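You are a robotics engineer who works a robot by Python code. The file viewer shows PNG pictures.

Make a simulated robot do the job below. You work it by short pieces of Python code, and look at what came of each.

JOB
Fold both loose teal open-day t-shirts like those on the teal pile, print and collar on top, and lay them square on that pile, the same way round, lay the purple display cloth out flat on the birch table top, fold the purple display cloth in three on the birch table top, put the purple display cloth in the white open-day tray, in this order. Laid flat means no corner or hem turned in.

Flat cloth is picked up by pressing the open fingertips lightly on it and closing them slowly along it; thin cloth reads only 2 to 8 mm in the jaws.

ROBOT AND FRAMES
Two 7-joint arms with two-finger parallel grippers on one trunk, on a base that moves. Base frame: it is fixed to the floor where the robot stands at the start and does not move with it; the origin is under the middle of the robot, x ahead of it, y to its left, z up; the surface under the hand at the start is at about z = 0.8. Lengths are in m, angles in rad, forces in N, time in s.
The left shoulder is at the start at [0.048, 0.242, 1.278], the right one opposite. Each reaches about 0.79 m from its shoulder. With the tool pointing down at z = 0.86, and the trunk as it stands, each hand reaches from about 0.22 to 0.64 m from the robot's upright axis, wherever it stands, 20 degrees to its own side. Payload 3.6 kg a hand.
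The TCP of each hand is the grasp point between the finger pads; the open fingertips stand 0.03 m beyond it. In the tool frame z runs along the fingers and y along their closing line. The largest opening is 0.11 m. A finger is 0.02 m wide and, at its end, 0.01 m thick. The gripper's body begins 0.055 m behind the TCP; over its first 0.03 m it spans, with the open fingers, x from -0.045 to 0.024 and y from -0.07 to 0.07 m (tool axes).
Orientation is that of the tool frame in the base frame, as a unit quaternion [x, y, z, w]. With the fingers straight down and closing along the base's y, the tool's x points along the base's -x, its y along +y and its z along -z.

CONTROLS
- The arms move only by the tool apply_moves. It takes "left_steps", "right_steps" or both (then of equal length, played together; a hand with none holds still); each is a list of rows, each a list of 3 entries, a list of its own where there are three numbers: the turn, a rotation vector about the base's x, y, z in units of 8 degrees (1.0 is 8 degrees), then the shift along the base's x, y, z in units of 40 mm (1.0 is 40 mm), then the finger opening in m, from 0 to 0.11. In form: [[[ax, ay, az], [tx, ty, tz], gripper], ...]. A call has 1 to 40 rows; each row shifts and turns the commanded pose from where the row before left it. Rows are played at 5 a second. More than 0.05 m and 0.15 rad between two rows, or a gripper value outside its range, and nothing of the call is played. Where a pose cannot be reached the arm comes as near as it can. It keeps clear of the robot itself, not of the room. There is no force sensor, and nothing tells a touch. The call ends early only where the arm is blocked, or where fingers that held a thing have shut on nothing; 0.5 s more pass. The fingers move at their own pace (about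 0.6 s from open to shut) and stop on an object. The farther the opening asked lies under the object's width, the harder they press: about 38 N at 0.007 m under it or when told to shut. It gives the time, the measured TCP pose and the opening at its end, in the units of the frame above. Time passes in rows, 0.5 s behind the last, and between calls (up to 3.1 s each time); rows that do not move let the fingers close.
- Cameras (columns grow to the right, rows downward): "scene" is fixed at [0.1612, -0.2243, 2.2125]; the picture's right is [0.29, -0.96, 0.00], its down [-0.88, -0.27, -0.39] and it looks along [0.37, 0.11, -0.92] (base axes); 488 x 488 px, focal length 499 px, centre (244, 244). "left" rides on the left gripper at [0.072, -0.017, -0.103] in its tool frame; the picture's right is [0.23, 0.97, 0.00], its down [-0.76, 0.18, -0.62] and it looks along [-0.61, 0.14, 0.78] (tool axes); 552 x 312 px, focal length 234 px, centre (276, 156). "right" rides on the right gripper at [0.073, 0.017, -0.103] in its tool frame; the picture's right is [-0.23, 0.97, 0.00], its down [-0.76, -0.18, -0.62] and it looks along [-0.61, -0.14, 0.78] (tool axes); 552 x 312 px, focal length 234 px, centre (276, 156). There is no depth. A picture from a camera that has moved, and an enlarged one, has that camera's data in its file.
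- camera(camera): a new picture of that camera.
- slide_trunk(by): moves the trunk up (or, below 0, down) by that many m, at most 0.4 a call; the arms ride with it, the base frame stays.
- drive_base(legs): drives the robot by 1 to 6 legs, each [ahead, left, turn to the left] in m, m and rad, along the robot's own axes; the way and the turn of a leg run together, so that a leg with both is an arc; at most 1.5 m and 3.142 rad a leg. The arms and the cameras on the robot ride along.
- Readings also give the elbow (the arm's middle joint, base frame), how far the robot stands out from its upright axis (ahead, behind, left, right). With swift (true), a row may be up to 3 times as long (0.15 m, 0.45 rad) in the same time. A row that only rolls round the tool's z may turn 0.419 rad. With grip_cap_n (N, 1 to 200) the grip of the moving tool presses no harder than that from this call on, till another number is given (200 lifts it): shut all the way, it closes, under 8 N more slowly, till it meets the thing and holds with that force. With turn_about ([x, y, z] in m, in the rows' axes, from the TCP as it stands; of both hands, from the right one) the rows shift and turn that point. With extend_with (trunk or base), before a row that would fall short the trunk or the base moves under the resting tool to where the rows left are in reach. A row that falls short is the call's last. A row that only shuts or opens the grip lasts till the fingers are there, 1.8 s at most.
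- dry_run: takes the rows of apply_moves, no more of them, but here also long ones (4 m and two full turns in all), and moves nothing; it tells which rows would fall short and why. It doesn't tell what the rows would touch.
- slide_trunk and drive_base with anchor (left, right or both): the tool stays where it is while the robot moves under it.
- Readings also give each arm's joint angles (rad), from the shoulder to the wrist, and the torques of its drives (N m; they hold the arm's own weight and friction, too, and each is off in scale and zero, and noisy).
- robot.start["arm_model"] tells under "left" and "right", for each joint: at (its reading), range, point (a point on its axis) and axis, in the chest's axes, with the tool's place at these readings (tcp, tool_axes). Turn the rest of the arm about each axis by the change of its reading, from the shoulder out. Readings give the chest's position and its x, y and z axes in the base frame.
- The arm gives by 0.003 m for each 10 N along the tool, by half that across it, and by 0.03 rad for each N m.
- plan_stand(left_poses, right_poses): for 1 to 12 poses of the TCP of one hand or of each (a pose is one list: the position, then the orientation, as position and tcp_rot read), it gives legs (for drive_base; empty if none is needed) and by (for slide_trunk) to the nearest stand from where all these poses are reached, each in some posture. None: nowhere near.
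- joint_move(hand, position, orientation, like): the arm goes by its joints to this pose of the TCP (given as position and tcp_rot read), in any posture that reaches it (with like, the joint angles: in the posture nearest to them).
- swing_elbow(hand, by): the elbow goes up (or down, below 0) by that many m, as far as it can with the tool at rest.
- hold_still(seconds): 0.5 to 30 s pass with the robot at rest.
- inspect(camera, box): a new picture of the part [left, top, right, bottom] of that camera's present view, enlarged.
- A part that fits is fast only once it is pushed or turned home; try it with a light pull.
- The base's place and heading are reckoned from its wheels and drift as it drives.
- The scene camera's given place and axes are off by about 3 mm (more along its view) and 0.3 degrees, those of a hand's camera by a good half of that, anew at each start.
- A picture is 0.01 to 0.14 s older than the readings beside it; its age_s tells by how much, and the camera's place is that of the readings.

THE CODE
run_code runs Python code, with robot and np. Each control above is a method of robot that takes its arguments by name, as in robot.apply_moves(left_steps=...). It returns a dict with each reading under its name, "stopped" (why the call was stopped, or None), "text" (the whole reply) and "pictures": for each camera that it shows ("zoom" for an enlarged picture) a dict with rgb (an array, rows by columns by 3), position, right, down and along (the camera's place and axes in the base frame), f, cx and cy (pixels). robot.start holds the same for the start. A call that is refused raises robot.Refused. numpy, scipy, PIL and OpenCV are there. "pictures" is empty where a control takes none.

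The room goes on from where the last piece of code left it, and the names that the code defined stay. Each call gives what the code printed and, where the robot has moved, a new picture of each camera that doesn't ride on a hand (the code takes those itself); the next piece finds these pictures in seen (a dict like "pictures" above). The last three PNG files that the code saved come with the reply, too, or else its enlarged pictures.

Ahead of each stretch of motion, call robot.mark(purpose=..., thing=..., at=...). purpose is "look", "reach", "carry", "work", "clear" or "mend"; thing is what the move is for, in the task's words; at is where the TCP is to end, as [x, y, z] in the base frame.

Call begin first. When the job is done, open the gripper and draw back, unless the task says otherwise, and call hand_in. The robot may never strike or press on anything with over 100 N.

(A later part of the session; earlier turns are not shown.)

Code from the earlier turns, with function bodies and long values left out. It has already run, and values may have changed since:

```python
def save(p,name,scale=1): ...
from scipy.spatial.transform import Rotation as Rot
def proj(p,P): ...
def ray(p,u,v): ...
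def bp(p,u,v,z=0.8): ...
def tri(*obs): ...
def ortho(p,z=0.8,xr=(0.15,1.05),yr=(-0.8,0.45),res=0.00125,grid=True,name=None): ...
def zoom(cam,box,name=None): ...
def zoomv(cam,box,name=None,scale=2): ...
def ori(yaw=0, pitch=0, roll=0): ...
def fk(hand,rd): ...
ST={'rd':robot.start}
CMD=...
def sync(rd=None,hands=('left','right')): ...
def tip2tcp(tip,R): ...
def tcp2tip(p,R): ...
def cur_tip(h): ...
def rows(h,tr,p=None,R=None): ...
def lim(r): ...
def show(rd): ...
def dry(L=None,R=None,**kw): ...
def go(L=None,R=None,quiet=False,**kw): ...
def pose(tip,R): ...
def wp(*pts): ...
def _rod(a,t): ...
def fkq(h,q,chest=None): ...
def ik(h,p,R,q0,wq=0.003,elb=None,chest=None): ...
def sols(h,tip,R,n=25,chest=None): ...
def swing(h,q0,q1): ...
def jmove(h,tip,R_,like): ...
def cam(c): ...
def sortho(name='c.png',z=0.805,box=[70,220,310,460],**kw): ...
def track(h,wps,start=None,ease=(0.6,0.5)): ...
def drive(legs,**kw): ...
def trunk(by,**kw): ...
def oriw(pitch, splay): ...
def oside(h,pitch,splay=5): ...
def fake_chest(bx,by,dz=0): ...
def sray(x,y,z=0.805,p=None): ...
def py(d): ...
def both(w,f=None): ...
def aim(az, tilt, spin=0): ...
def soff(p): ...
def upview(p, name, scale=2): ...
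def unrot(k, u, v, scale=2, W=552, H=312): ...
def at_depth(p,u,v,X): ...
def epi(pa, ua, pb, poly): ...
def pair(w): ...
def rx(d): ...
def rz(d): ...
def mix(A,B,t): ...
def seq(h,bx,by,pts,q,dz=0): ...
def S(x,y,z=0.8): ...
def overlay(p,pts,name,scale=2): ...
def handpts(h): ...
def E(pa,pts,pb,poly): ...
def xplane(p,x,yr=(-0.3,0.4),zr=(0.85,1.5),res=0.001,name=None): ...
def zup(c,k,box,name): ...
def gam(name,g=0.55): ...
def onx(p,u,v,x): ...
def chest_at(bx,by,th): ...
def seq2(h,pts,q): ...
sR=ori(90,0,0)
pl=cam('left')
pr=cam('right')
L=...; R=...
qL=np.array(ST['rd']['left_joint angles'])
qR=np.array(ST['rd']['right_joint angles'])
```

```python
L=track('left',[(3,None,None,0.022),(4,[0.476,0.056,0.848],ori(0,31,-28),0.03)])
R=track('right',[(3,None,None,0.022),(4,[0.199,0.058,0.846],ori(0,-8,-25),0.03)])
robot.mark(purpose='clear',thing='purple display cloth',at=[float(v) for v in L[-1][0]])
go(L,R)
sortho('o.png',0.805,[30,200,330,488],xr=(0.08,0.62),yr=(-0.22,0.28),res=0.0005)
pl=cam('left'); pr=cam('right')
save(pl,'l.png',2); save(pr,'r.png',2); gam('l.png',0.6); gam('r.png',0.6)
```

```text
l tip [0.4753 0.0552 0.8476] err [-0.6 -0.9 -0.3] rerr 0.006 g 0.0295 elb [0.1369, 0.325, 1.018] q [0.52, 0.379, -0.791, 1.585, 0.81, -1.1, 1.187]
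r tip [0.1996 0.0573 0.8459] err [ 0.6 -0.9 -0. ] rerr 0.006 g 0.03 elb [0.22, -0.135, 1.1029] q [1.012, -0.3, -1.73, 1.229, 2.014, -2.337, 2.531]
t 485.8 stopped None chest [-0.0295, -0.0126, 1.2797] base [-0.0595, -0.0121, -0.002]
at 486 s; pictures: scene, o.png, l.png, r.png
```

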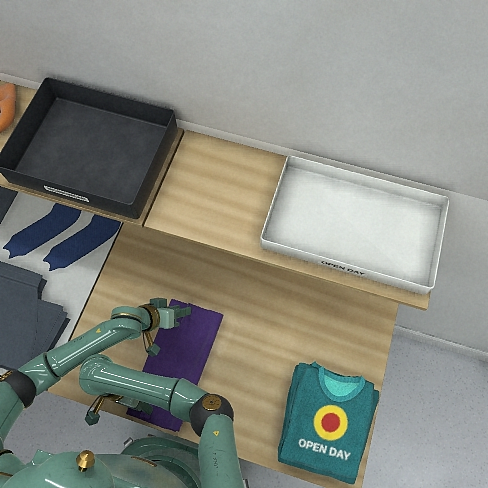

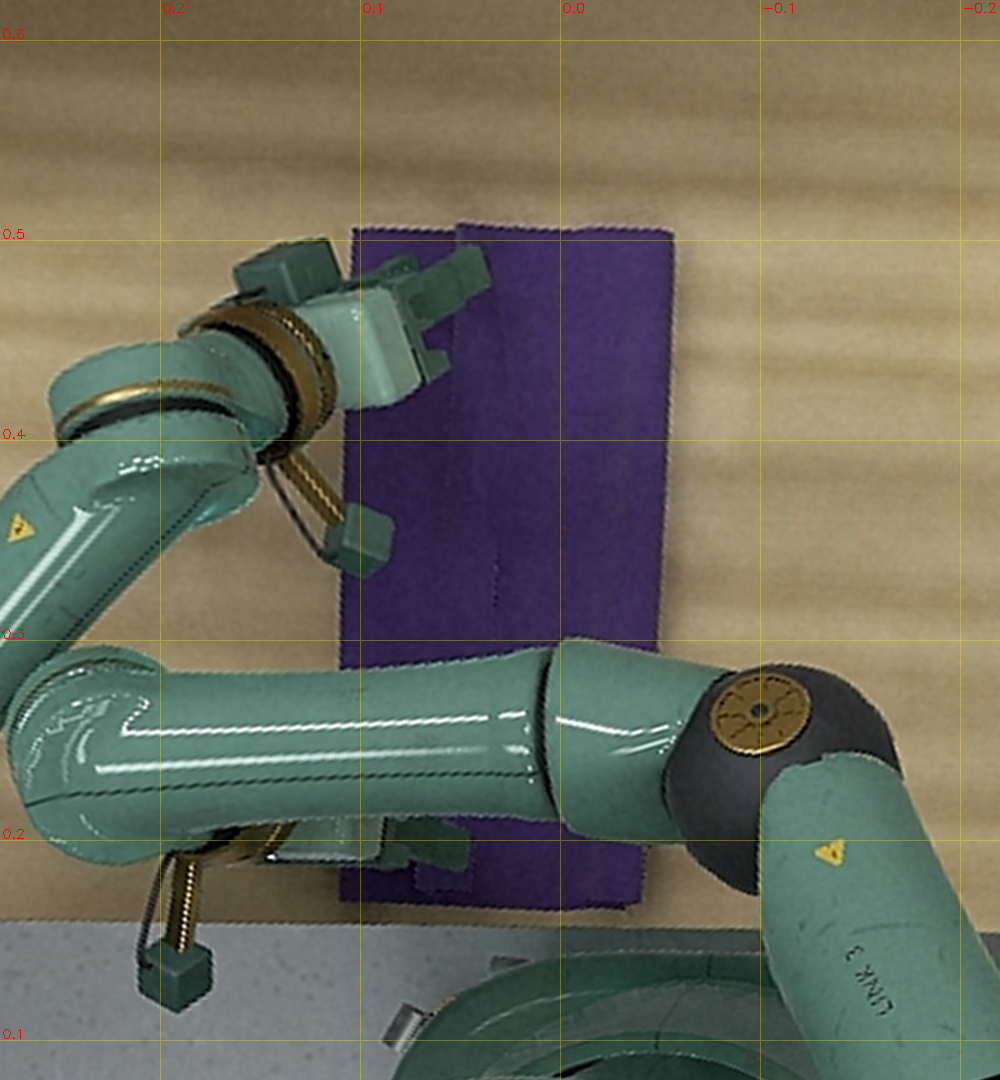

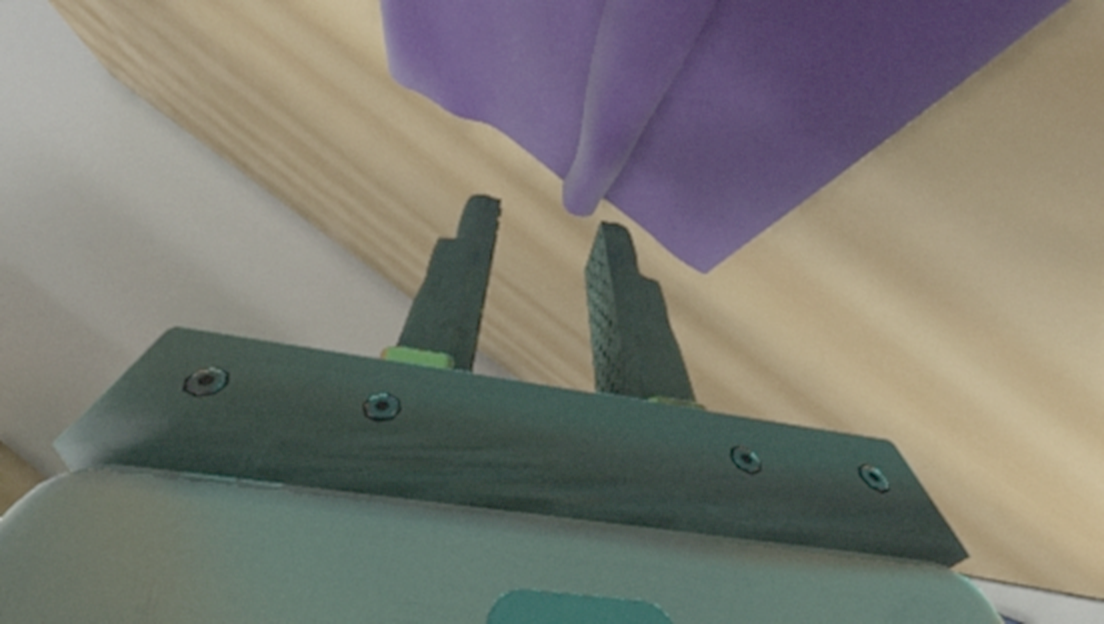

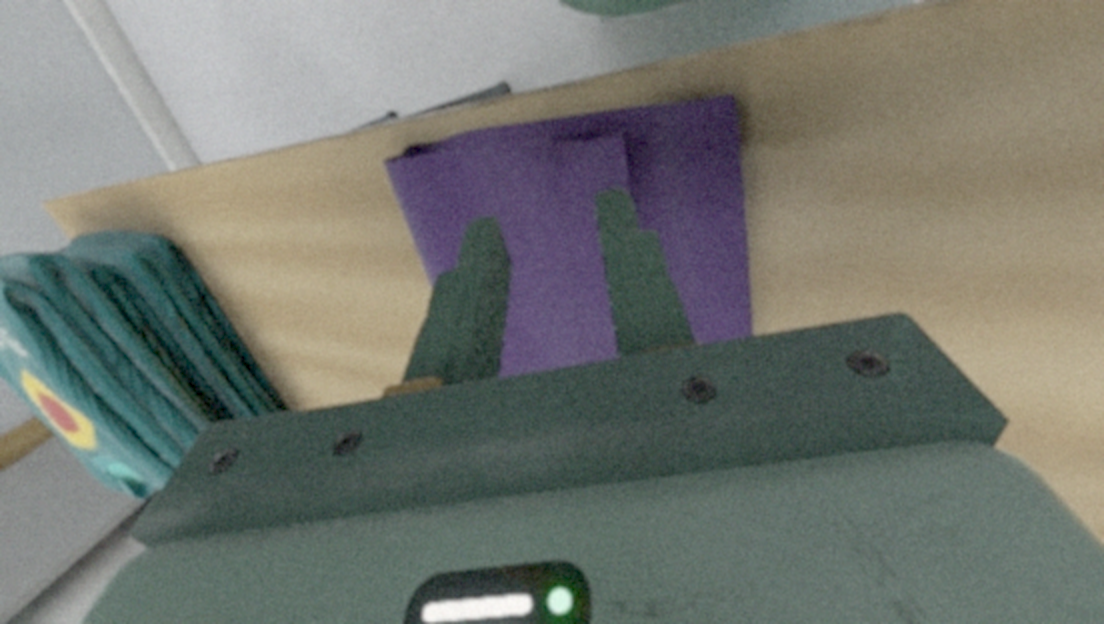

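```python
sL2=aim(-85,22,0)
L=track('left',[(13,[0.436,0.004,0.834],sL2,0.105),(4,[0.436,0.003,0.8095],sL2,0.105)])
R=track('right',[(13,[0.243,0.012,0.831],sR,0.10),(4,[0.243,0.011,0.805],sR,0.10)])
r=dry(L,R)
if 'every row' in r['text']:
    robot.mark(purpose='reach',thing='purple display cloth',at=[float(v) for v in L[-1][0]])
    go(L,R)
    sortho('o.png',0.805,[30,200,330,488],xr=(0.08,0.62),yr=(-0.22,0.28),res=0.0005)
    pl=cam('left'); pr=cam('right')
    save(pl,'l.png',2); save(pr,'r.png',2); gam('l.png',0.6); gam('r.png',0.6)
```

```text
left_steps 17 [0.008 0.122]
right_steps 17 [0.008 0.127]
every row is in reach
l tip [0.4358 0.0016 0.8094] err [-0.2 -1.5 -0.1] rerr 0.003 g 0.1046 elb [0.2219, 0.2782, 1.0718] q [0.883, 0.244, -1.162, 1.176, 1.457, -1.344, -0.347]
r tip [0.2432 0.0097 0.805 ] err [ 0.3 -1.3 -0. ] rerr 0.003 g 0.1 elb [0.188, -0.2751, 1.037] q [0.757, 0.155, -1.452, 1.677, 1.335, -1.963, 0.517]
t 489.6 stopped None chest [-0.0294, -0.0128, 1.2797] base [-0.0595, -0.0121, -0.002]
at 490 s; pictures: scene, o.png, l.png, r.png
```

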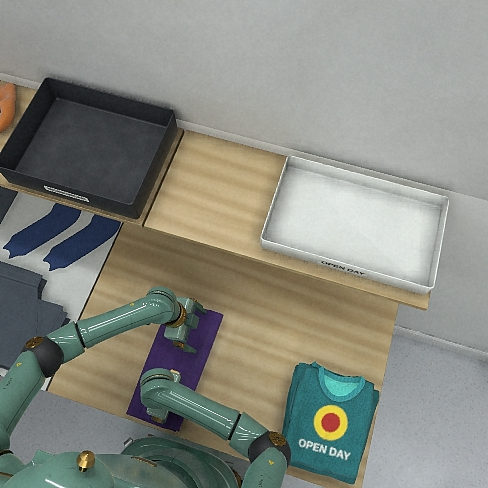

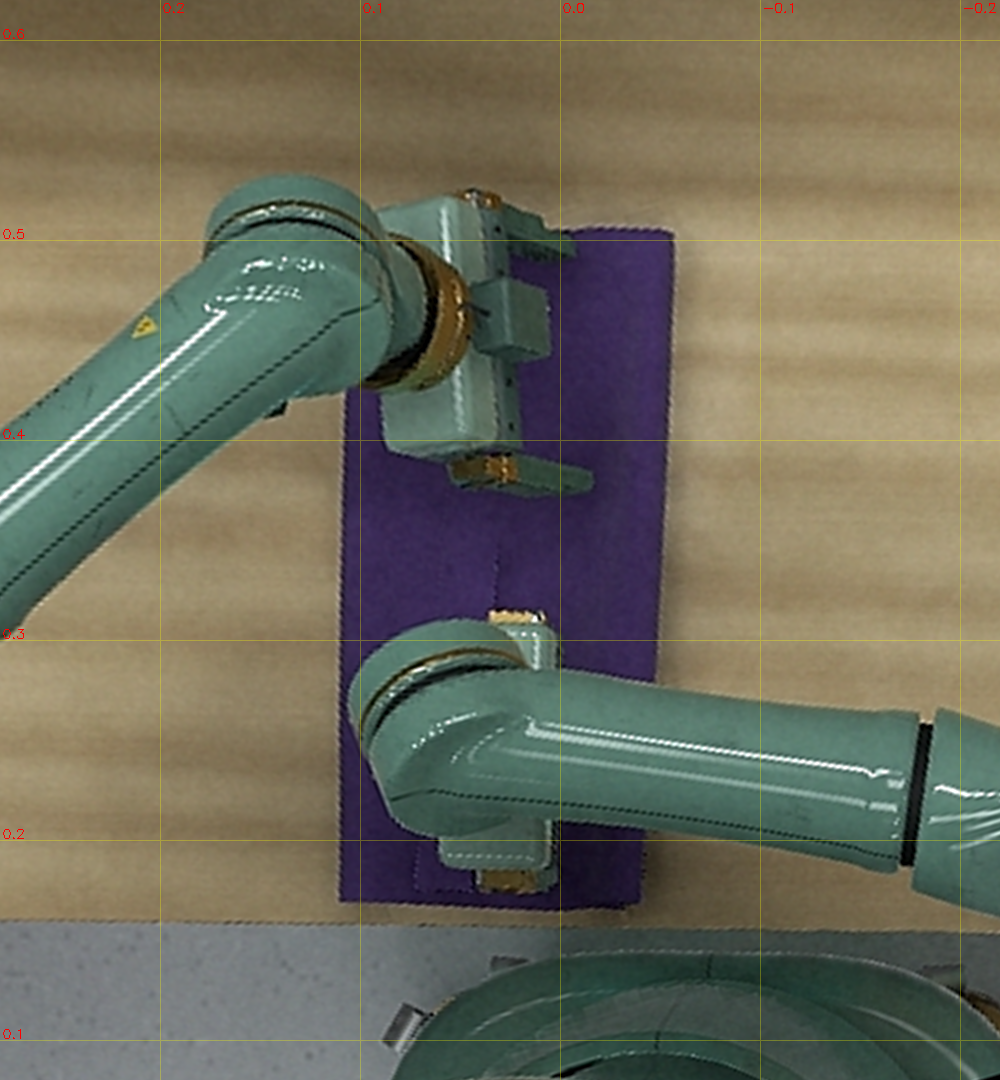

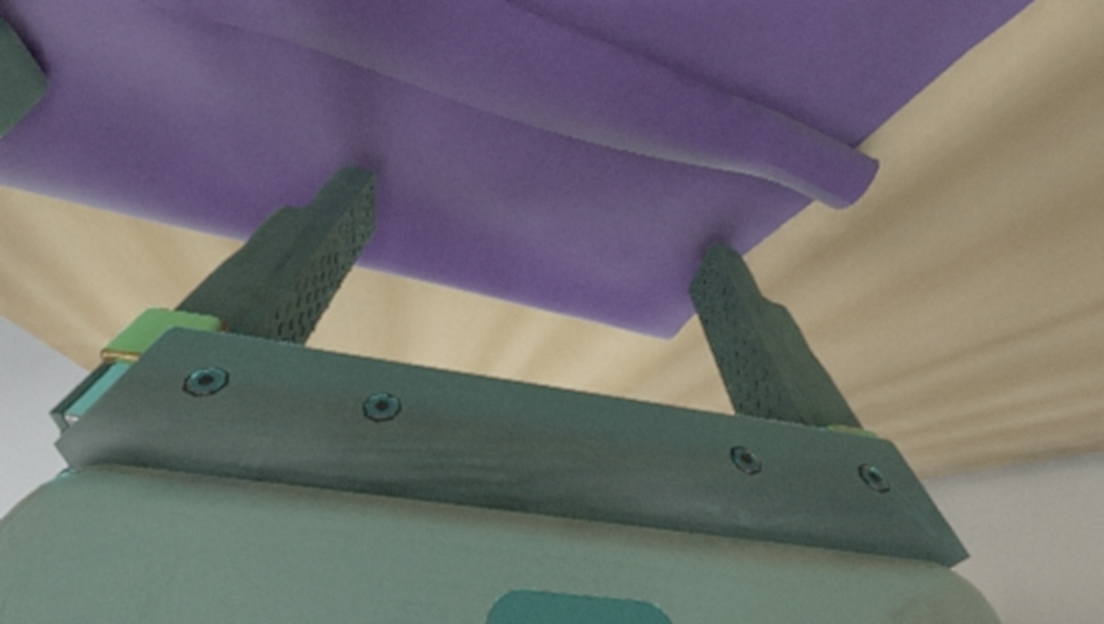

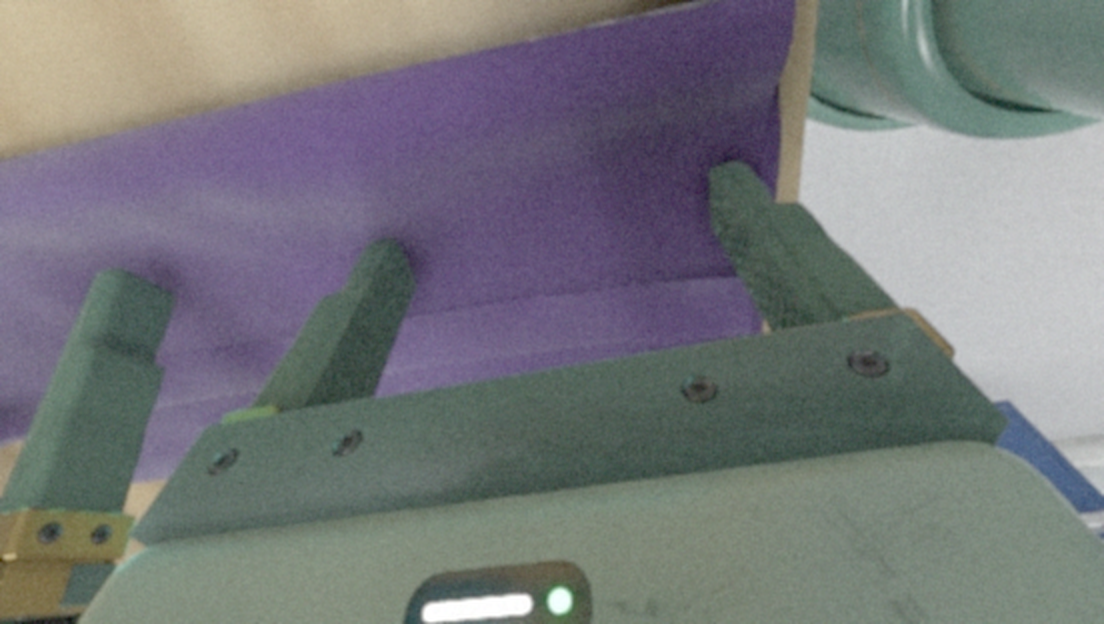

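```python
L=track('left',[(8,[0.435,0.056,0.8095],sL2,0.105)])
R=track('right',[(8,[0.244,0.068,0.805],sR,0.10)])
robot.mark(purpose='work',thing='purple display cloth',at=[float(v) for v in L[-1][0]])
go(L,R)
sortho('o.png',0.805,[30,200,330,488],xr=(0.08,0.62),yr=(-0.22,0.28),res=0.0005)
pl=cam('left'); pr=cam('right')
save(pl,'l.png',2); save(pr,'r.png',2); gam('l.png',0.6); gam('r.png',0.6)
```

```text
l tip [0.4347 0.0548 0.81  ] err [-0.2 -1.3  0.6] rerr 0.004 g 0.1046 elb [0.21, 0.318, 1.074] q [0.855, 0.377, -1.131, 1.265, 1.506, -1.356, -0.401]
r tip [0.2438 0.0661 0.805 ] err [-0.2 -1.9 -0. ] rerr 0.001 g 0.1 elb [0.1899, -0.2179, 1.0411] q [0.77, -0.024, -1.463, 1.491, 1.319, -1.948, 0.515]
t 491.6 stopped None chest [-0.0296, -0.0125, 1.2797] base [-0.0595, -0.0121, -0.002]
at 492 s; pictures: scene, o.png, l.png, r.png
```

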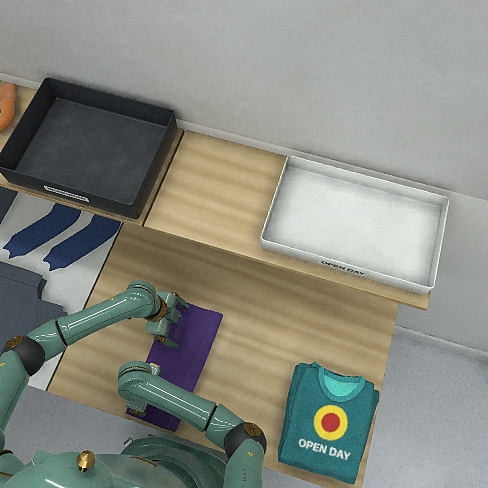

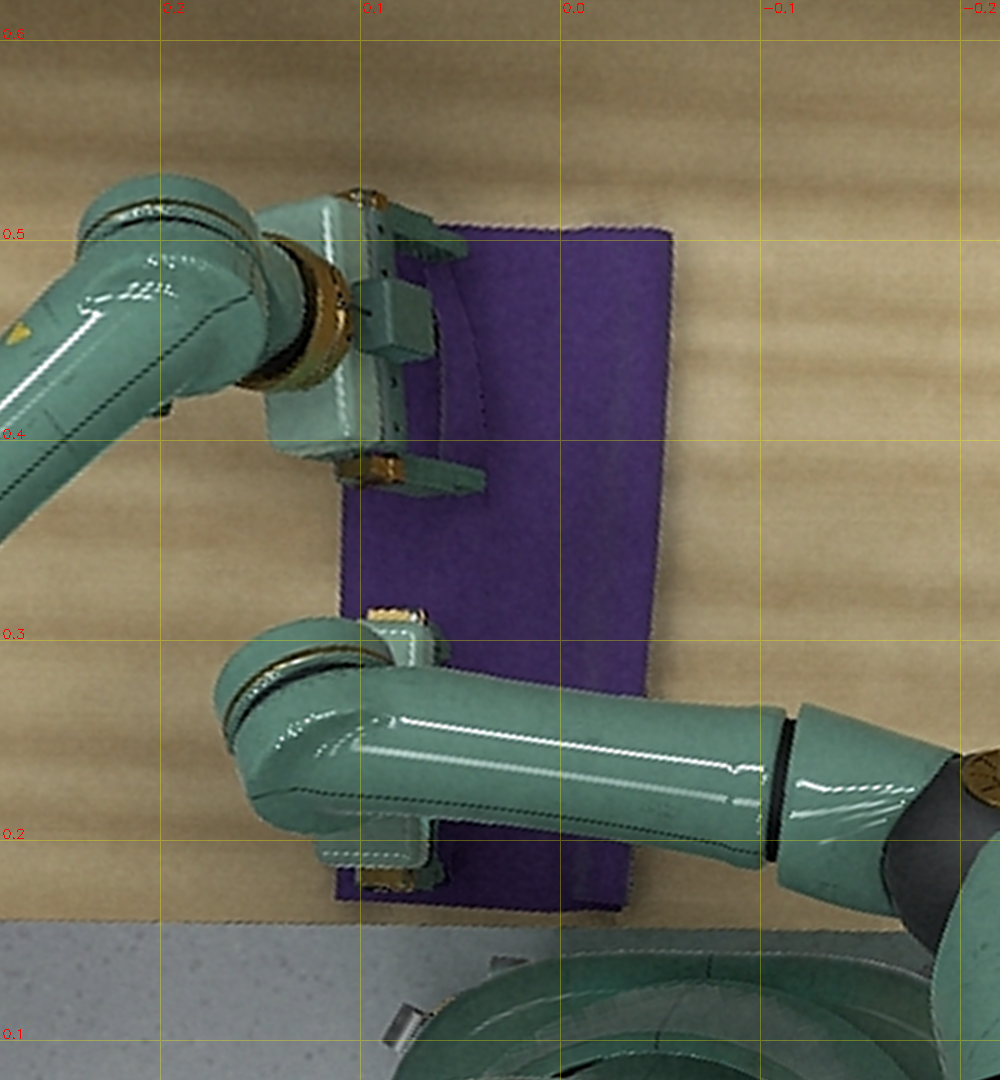

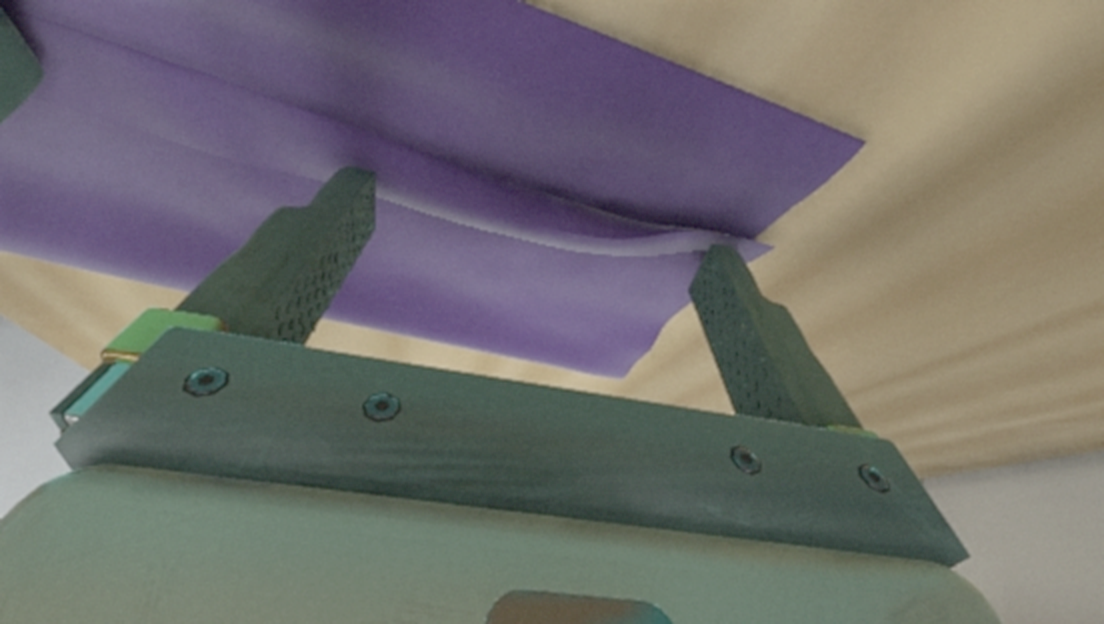

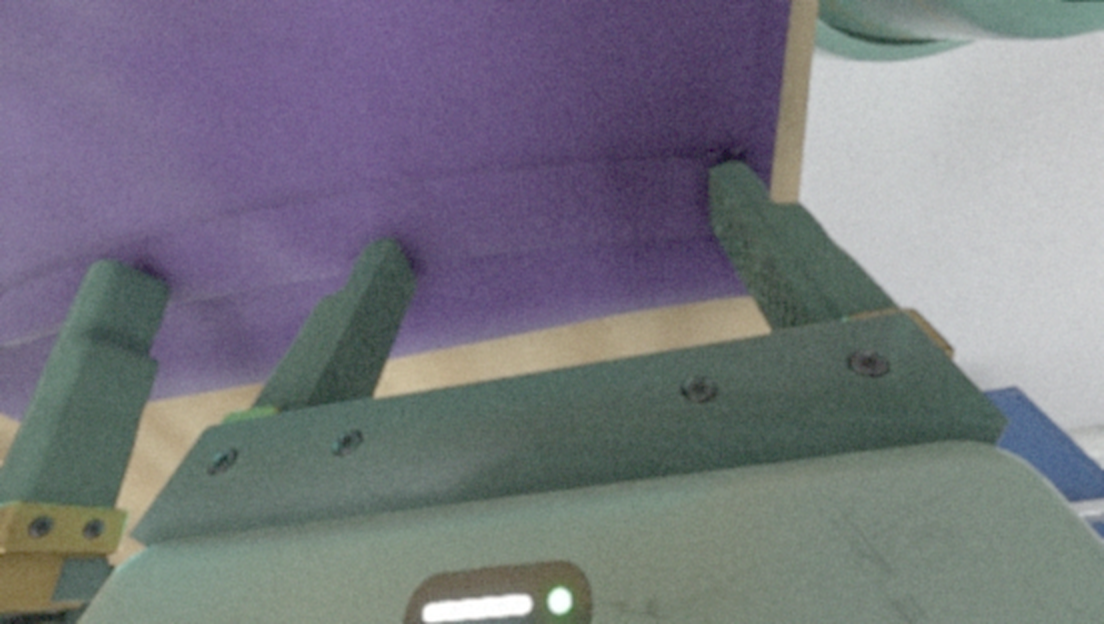

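```python
zoomv('right',[30,40,420,230],'r.png'); gam('r.png',0.6)
zoomv('left',[0,0,440,200],'l.png'); gam('l.png',0.6)
for (u,v) in [(200,215),(400,175),(600,155),(700,150),(200,300),(500,255),(690,238),(450,350),(740,297)]:
    print((u,v),bp(pr,u/2,v/2,0.806).round(3))
for (u,v) in [(50,20),(350,120),(560,200),(770,247),(100,110),(400,205),(600,250),(862,143)]:
    print('L',(u,v),bp(pl,u/2,v/2,0.807).round(3))
```

```text
(200, 215) [0.349 0.034 0.806]
(400, 175) [0.283 0.037 0.806]
(600, 155) [0.225 0.044 0.806]
(700, 150) [0.197 0.049 0.806]
(200, 300) [0.372 0.063 0.806]
(500, 255) [0.262 0.07  0.806]
(690, 238) [0.201 0.078 0.806]
(450, 350) [0.294 0.107 0.806]
(740, 297) [0.185 0.106 0.806]
L (50, 20) [0.309 0.079 0.807]
L (350, 120) [0.373 0.075 0.807]
L (560, 200) [0.433 0.068 0.807]
L (770, 247) [0.503 0.074 0.807]
L (100, 110) [0.307 0.054 0.807]
L (400, 205) [0.386 0.047 0.807]
L (600, 250) [0.453 0.05  0.807]
L (862, 143) [0.496 0.115 0.807]
at 492 s; pictures: r.png, l.png
```

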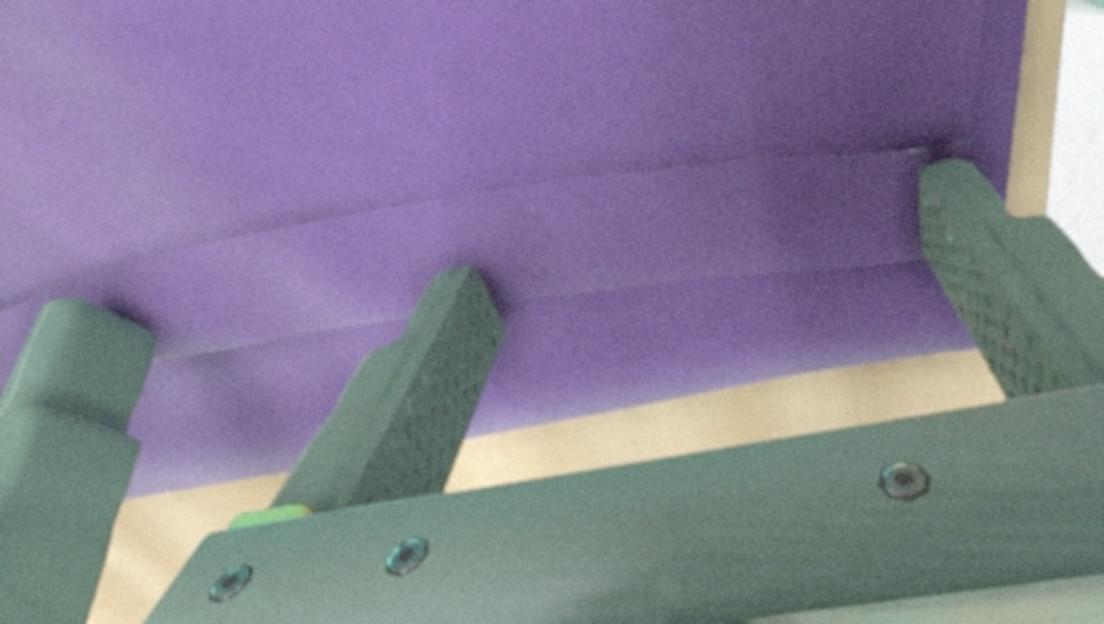

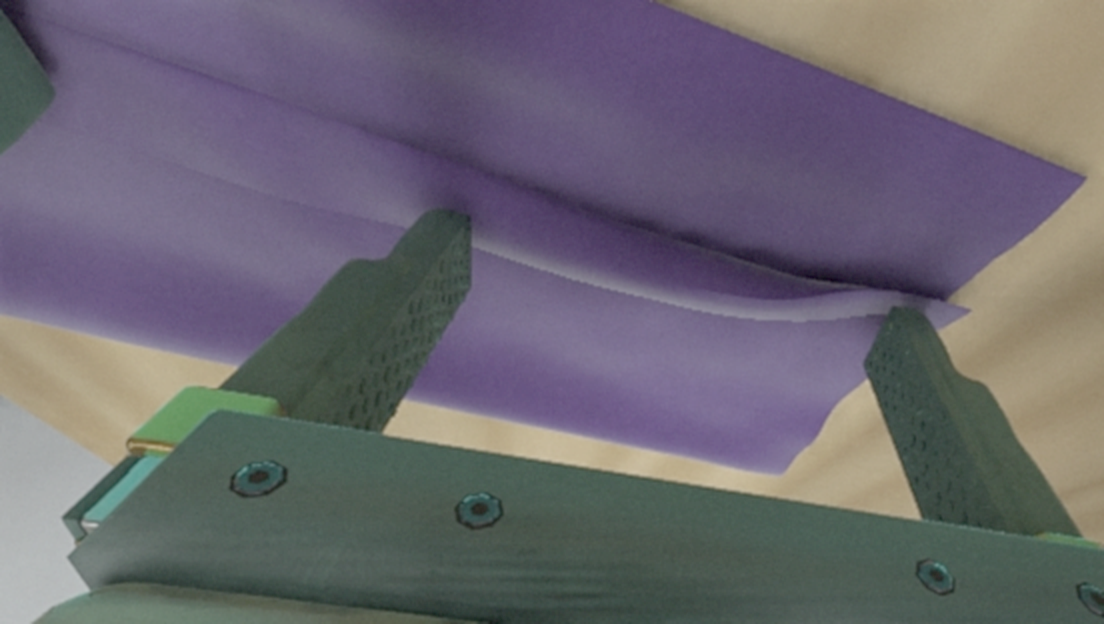

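```python
def farF(F,Rr,g=0.105):
    yv=Rr.apply([0,1,0]); yv=yv*np.sign(yv[0])
    return np.array(F)-yv*(g/2+0.005)
yv=sL2.apply([0,1,0]); print('far tip now',cur_tip('left')+yv*np.sign(yv[0])*0.0575)
zA=Rot.from_euler('y',5,degrees=True)*sL2; zB=Rot.from_euler('y',11,degrees=True)*sL2
L=track('left',[(4,farF([0.488,0.074,0.8105],zA),zA,0.105),(9,farF([0.405,0.080,0.8115],zB),zB,0.105)])
R=track('right',[(2,[0.244,0.066,0.825],sR,0.10),(11,[0.29,-0.14,0.885],sR,0.10)])
r=dry(L,R)
if 'every row' in r['text']:
    robot.mark(purpose='work',thing='purple display cloth',at=[float(v) for v in L[-1][0]])
    go(L,R)
    sortho('o.png',0.805,[30,200,330,488],xr=(0.08,0.62),yr=(-0.22,0.28),res=0.0005)
    pl=cam('left'); pr=cam('right')
    save(pl,'l.png',2); save(pr,'r.png',2); gam('l.png',0.6); gam('r.png',0.6)
```

```text
far tip now [0.4922812  0.06101146 0.8095    ]
left_steps 13 [0.012 0.022]
right_steps 13 [0.027 0.   ]
every row is in reach
l tip [0.3483 0.0736 0.8224] err [-0.4 -1.4 -0. ] rerr 0.003 g 0.1046 elb [0.1859, 0.3651, 1.074] q [0.799, 0.538, -1.168, 1.546, 1.676, -1.501, -0.19]
r tip [ 0.2894 -0.1418  0.885 ] err [-0.5 -1.8 -0. ] rerr 0.005 g 0.1 elb [0.1849, -0.4119, 1.091] q [0.853, 0.613, -1.255, 2.039, 1.627, -2.068, 0.414]
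t 494.8 stopped None chest [-0.0297, -0.0128, 1.2798] base [-0.0595, -0.0121, -0.002]
at 495 s; pictures: scene, o.png, l.png, r.png
```

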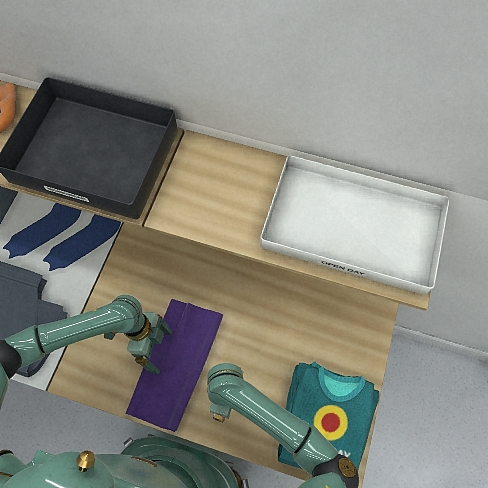

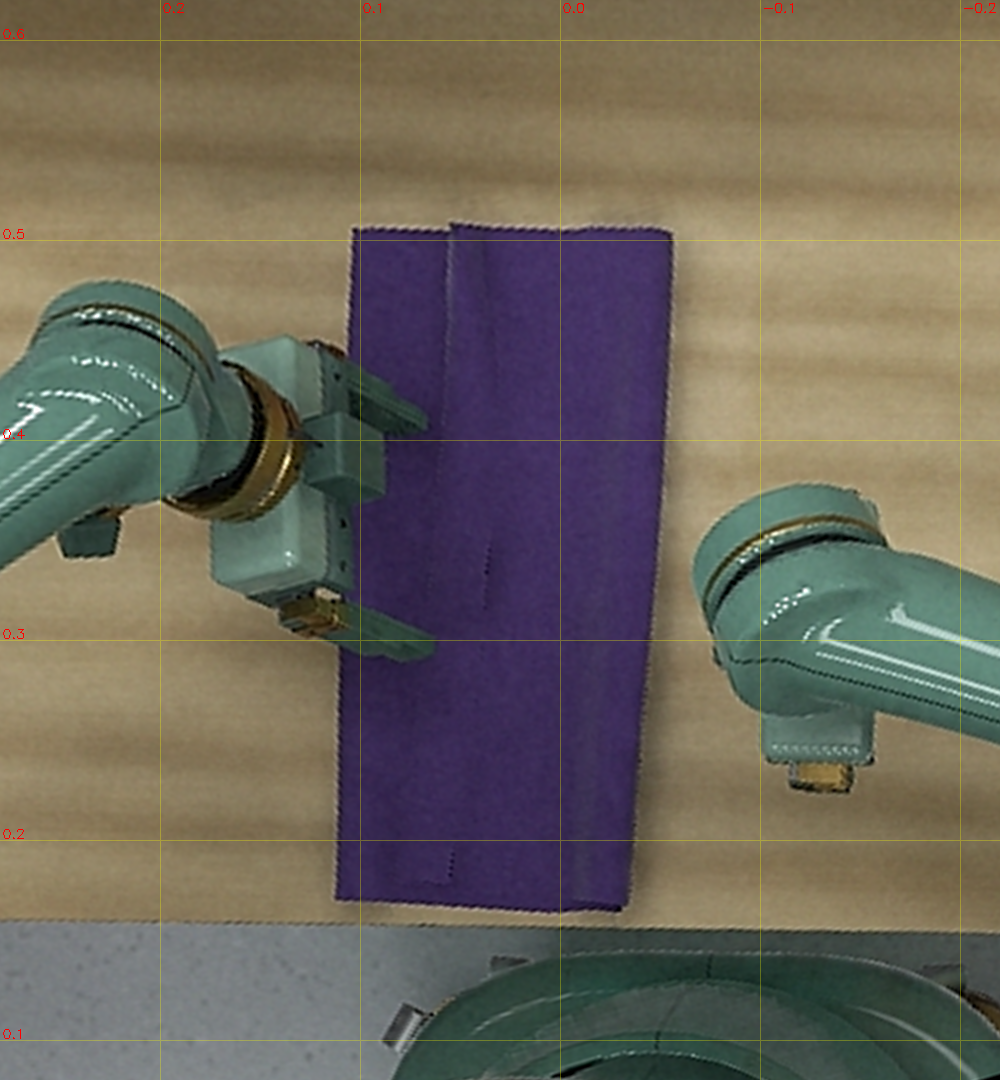

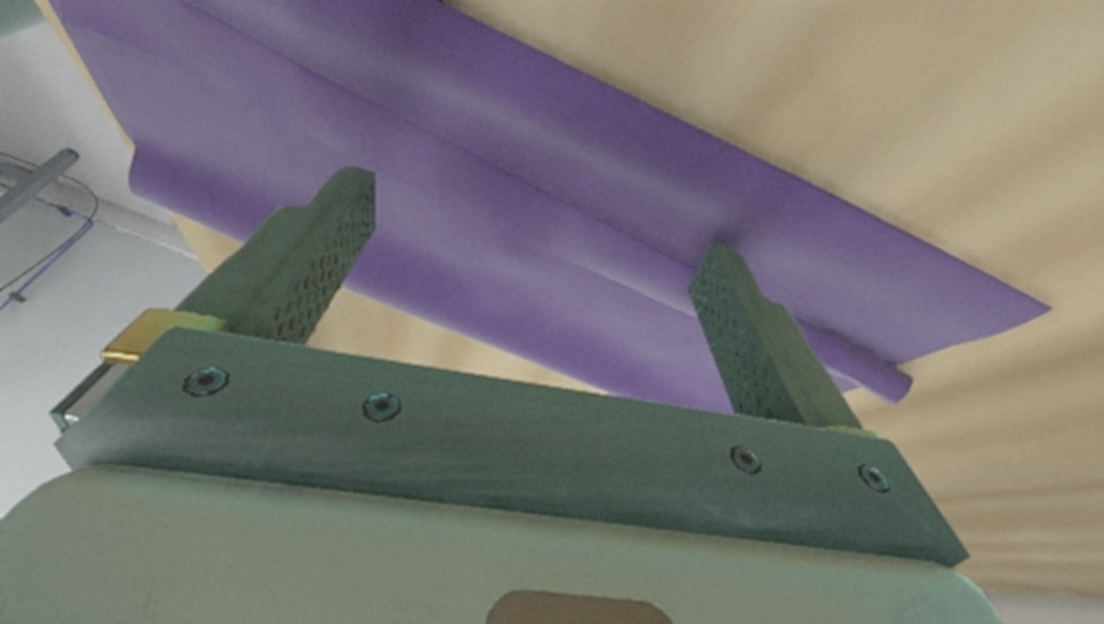

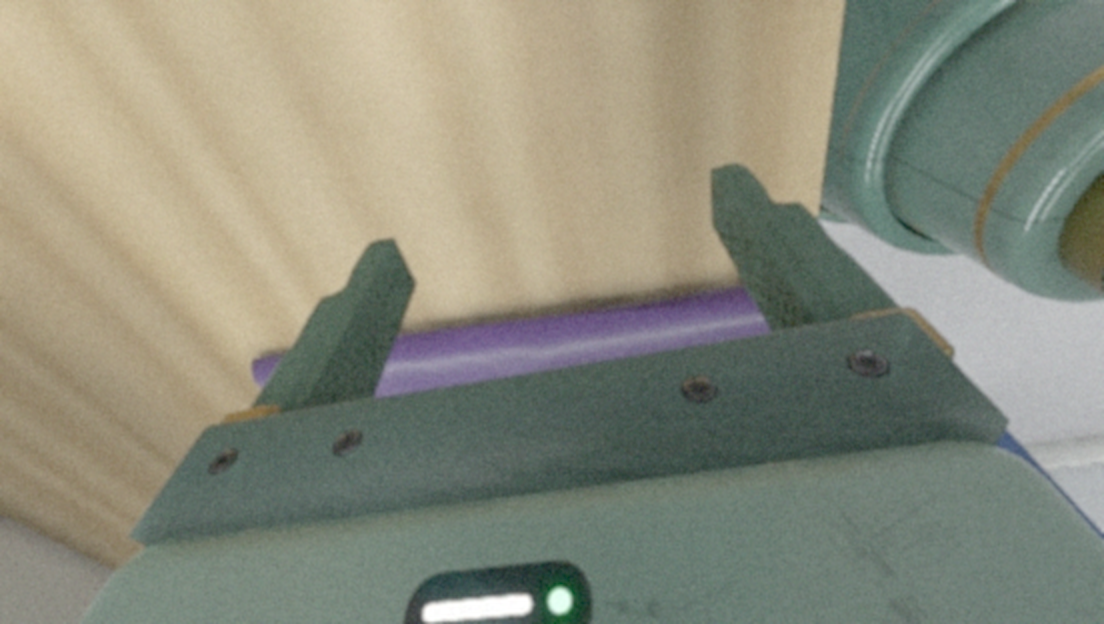

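```python
wL=ori(0,2,0.5); wR=ori(0,0,0.5)
aLy,aRy=0.016,0.014
L=track('left',[(3,[0.352,0.073,0.842],mix(CMD['left']['R'],wL,0.12),0.085),(11,[0.42,aLy,0.826],wL,0.014),(4,[0.42,aLy,0.8015],wL,0.014)])
R=track('right',[(14,[0.243,aRy,0.826],wR,0.014),(4,[0.243,aRy,0.8003],wR,0.014)])
L2=track('left',[(12,[0.42,aLy+0.029,0.8015],wL,0.072)],start=([0.42,aLy,0.8015],wL,0.014))
R2=track('right',[(12,[0.243,aRy+0.032,0.8003],wR,0.078)],start=([0.243,aRy,0.8003],wR,0.014))
r=dry(L+L2,R+R2)
p=sortho('o.png',0.806,[110,280,240,440],xr=(0.14,0.53),yr=(-0.08,0.14),res=0.0004); gam('o.png',0.55)
```

```text
left_steps 30 [0.012 0.119]
right_steps 30 [0.016 0.112]
every row is in reach
at 495 s; pictures: scene, o.png
```

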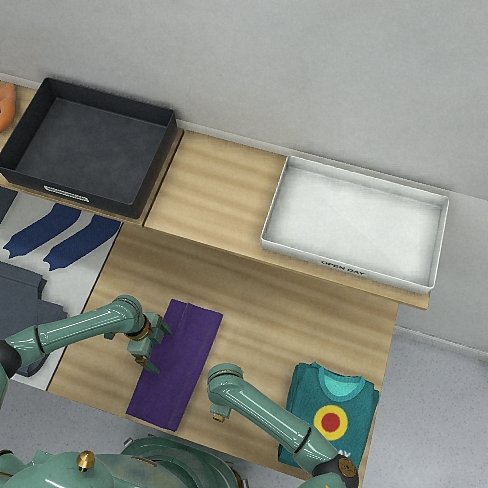

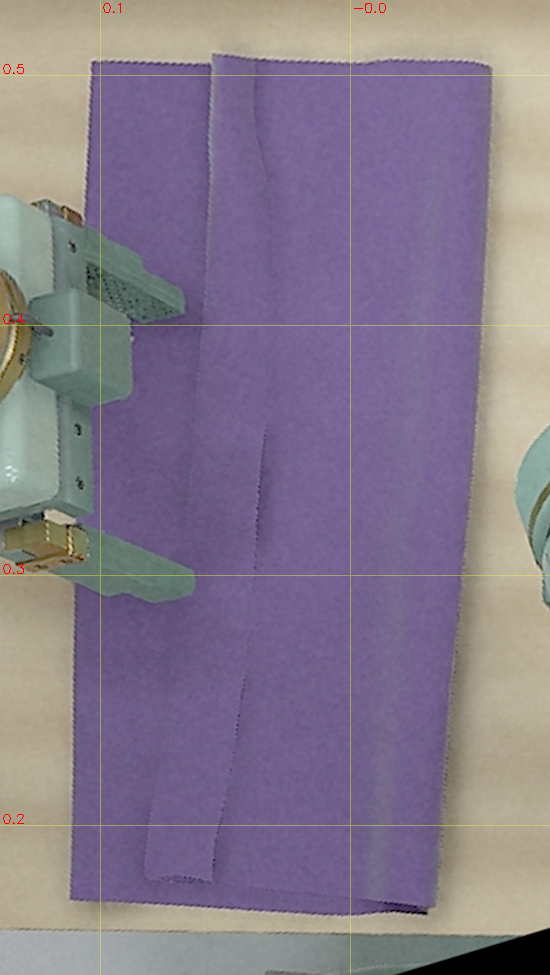

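```python
aLy,aRy=0.011,0.016
L=track('left',[(3,[0.352,0.073,0.842],mix(CMD['left']['R'],wL,0.12),0.085),(11,[0.42,aLy,0.826],wL,0.014),(3,[0.42,aLy,0.811],wL,0.014)])
R=track('right',[(14,[0.243,aRy,0.826],wR,0.014),(3,[0.243,aRy,0.810],wR,0.014)])
r=dry(L,R)
if 'every row' in r['text']:
    robot.mark(purpose='mend',thing='purple display cloth',at=[float(v) for v in L[-1][0]])
    go(L,R)
    sortho('o.png',0.805,[30,200,330,488],xr=(0.08,0.62),yr=(-0.22,0.28),res=0.0005)
    pl=cam('left'); pr=cam('right')
    save(pl,'l.png',2); save(pr,'r.png',2); gam('l.png',0.6); gam('r.png',0.6)
    for h in ('left','right'): print(h,Rot.from_quat(ST['rd'][h+'_tcp_rot']).as_matrix().round(3))
```

```text
left_steps 17 [0.013 0.119]
right_steps 17 [0.016 0.112]
every row is in reach
l tip [0.4201 0.0091 0.8111] err [ 0.  -2.   0.1] rerr 0.006 g 0.0136 elb [0.2398, 0.233, 1.088] q [0.974, 0.105, -1.316, 1.147, 1.375, -1.714, 1.529]
r tip [0.2423 0.0141 0.8098] err [-0.6 -1.8 -0.2] rerr 0.003 g 0.014 elb [0.1802, -0.2712, 1.0301] q [0.719, 0.141, -1.401, 1.684, 1.328, -2.012, 2.087]
t 498.5 stopped None chest [-0.0294, -0.0129, 1.2793] base [-0.0595, -0.0121, -0.002]
left [[-0.999  0.004  0.038]
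 [ 0.004  1.     0.012]
 [-0.038  0.012 -0.999]]
right [[-1.     0.002 -0.002]
 [ 0.002  1.     0.008]
 [ 0.002  0.008 -1.   ]]
at 499 s; pictures: scene, o.png, l.png, r.png
```

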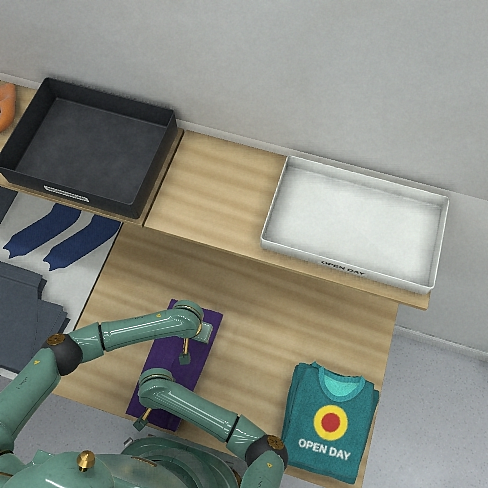

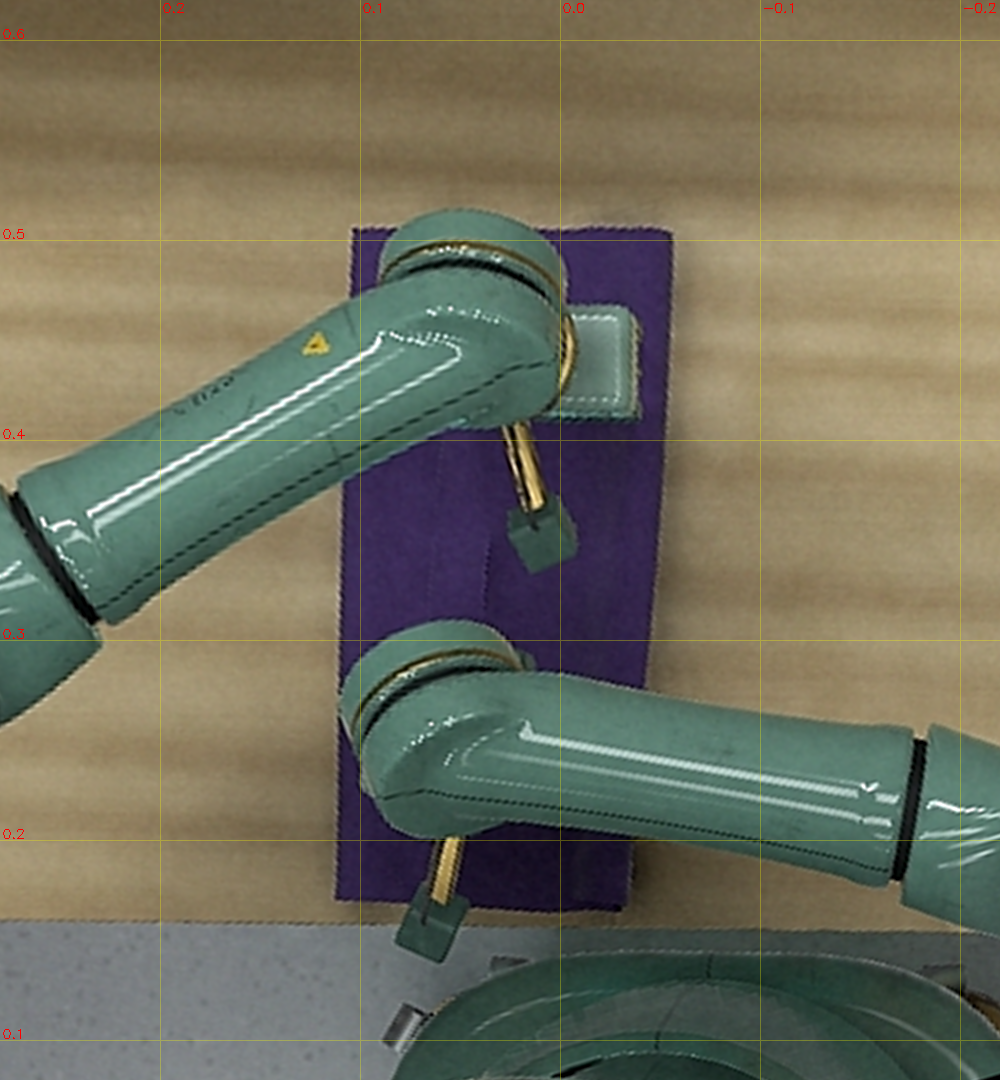

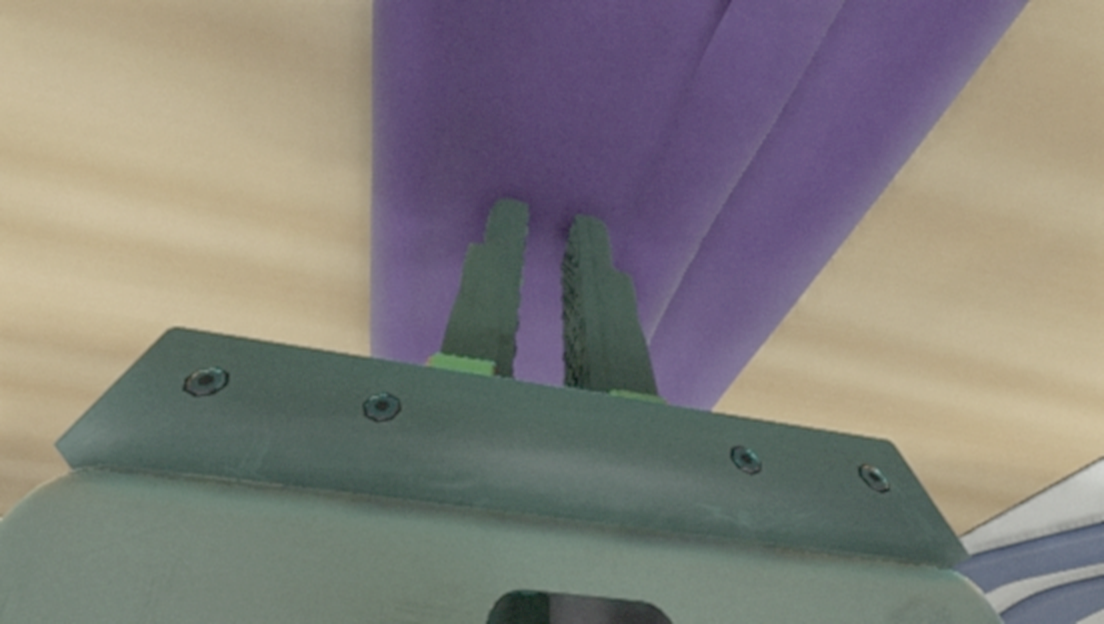

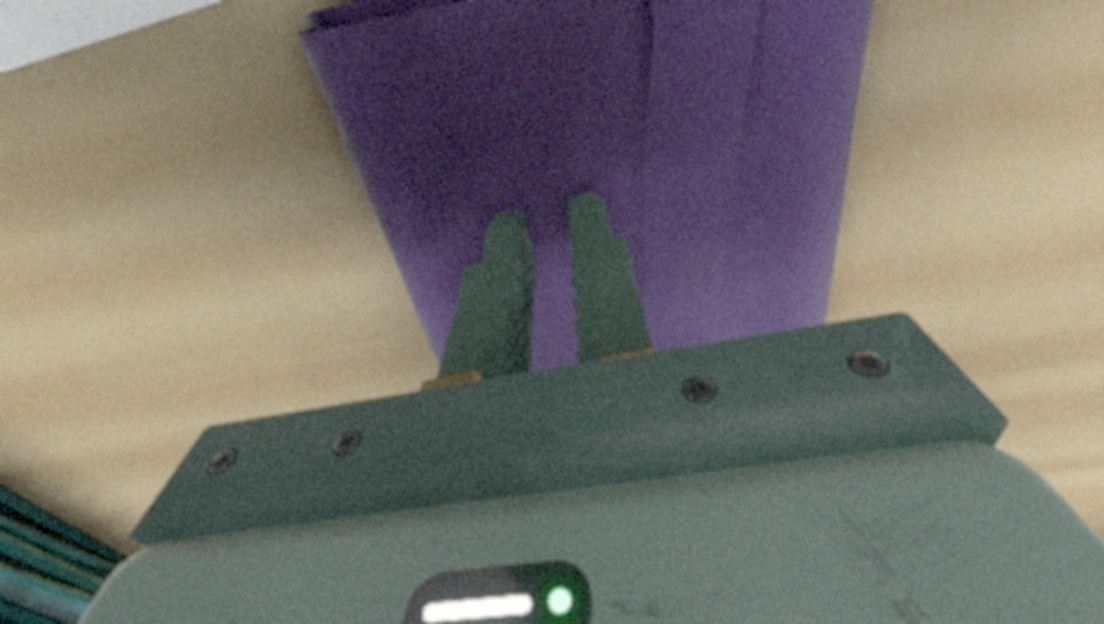

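```python
wL=ori(0,2,0.3); wR=ori(0,0,0.4)
L=track('left',[(4,[0.42,aLy+0.001,0.8005],wL,0.014)])
R=track('right',[(4,[0.243,aRy+0.003,0.7995],wR,0.014)])
robot.mark(purpose='work',thing='purple display cloth',at=[float(v) for v in L[-1][0]])
go(L,R)
pl=cam('left'); pr=cam('right')
zoomv('left',[180,20,440,170],'l.png'); zoomv('right',[180,20,440,170],'r.png'); gam('l.png',0.6); gam('r.png',0.6)
for h in ('left','right'): print(h,Rot.from_quat(ST['rd'][h+'_tcp_rot']).as_matrix().round(3)[2], ST['rd'][h+'_joint torques'])
```

```text
l tip [0.4205 0.0113 0.8005] err [ 0.4 -0.9  0. ] rerr 0.008 g 0.0136 elb [0.2371, 0.2299, 1.085] q [0.96, 0.098, -1.318, 1.112, 1.351, -1.677, 1.494]
r tip [0.243  0.0172 0.8001] err [-0.1 -1.8  0.6] rerr 0.003 g 0.0141 elb [0.1781, -0.2661, 1.0278] q [0.709, 0.129, -1.407, 1.646, 1.293, -1.979, 2.058]
t 500.4 stopped None chest [-0.0297, -0.013, 1.2794] base [-0.0595, -0.0121, -0.002]
left [-0.038  0.012 -0.999] [15.48, -2.34, 3.99, 2.58, -0.1, -0.08, -0.09]
right [-0.002  0.006 -1.   ] [9.09, -4.44, 3.37, 3.22, 0.04, 0.2, -0.03]
at 500 s; pictures: scene, l.png, r.png
```

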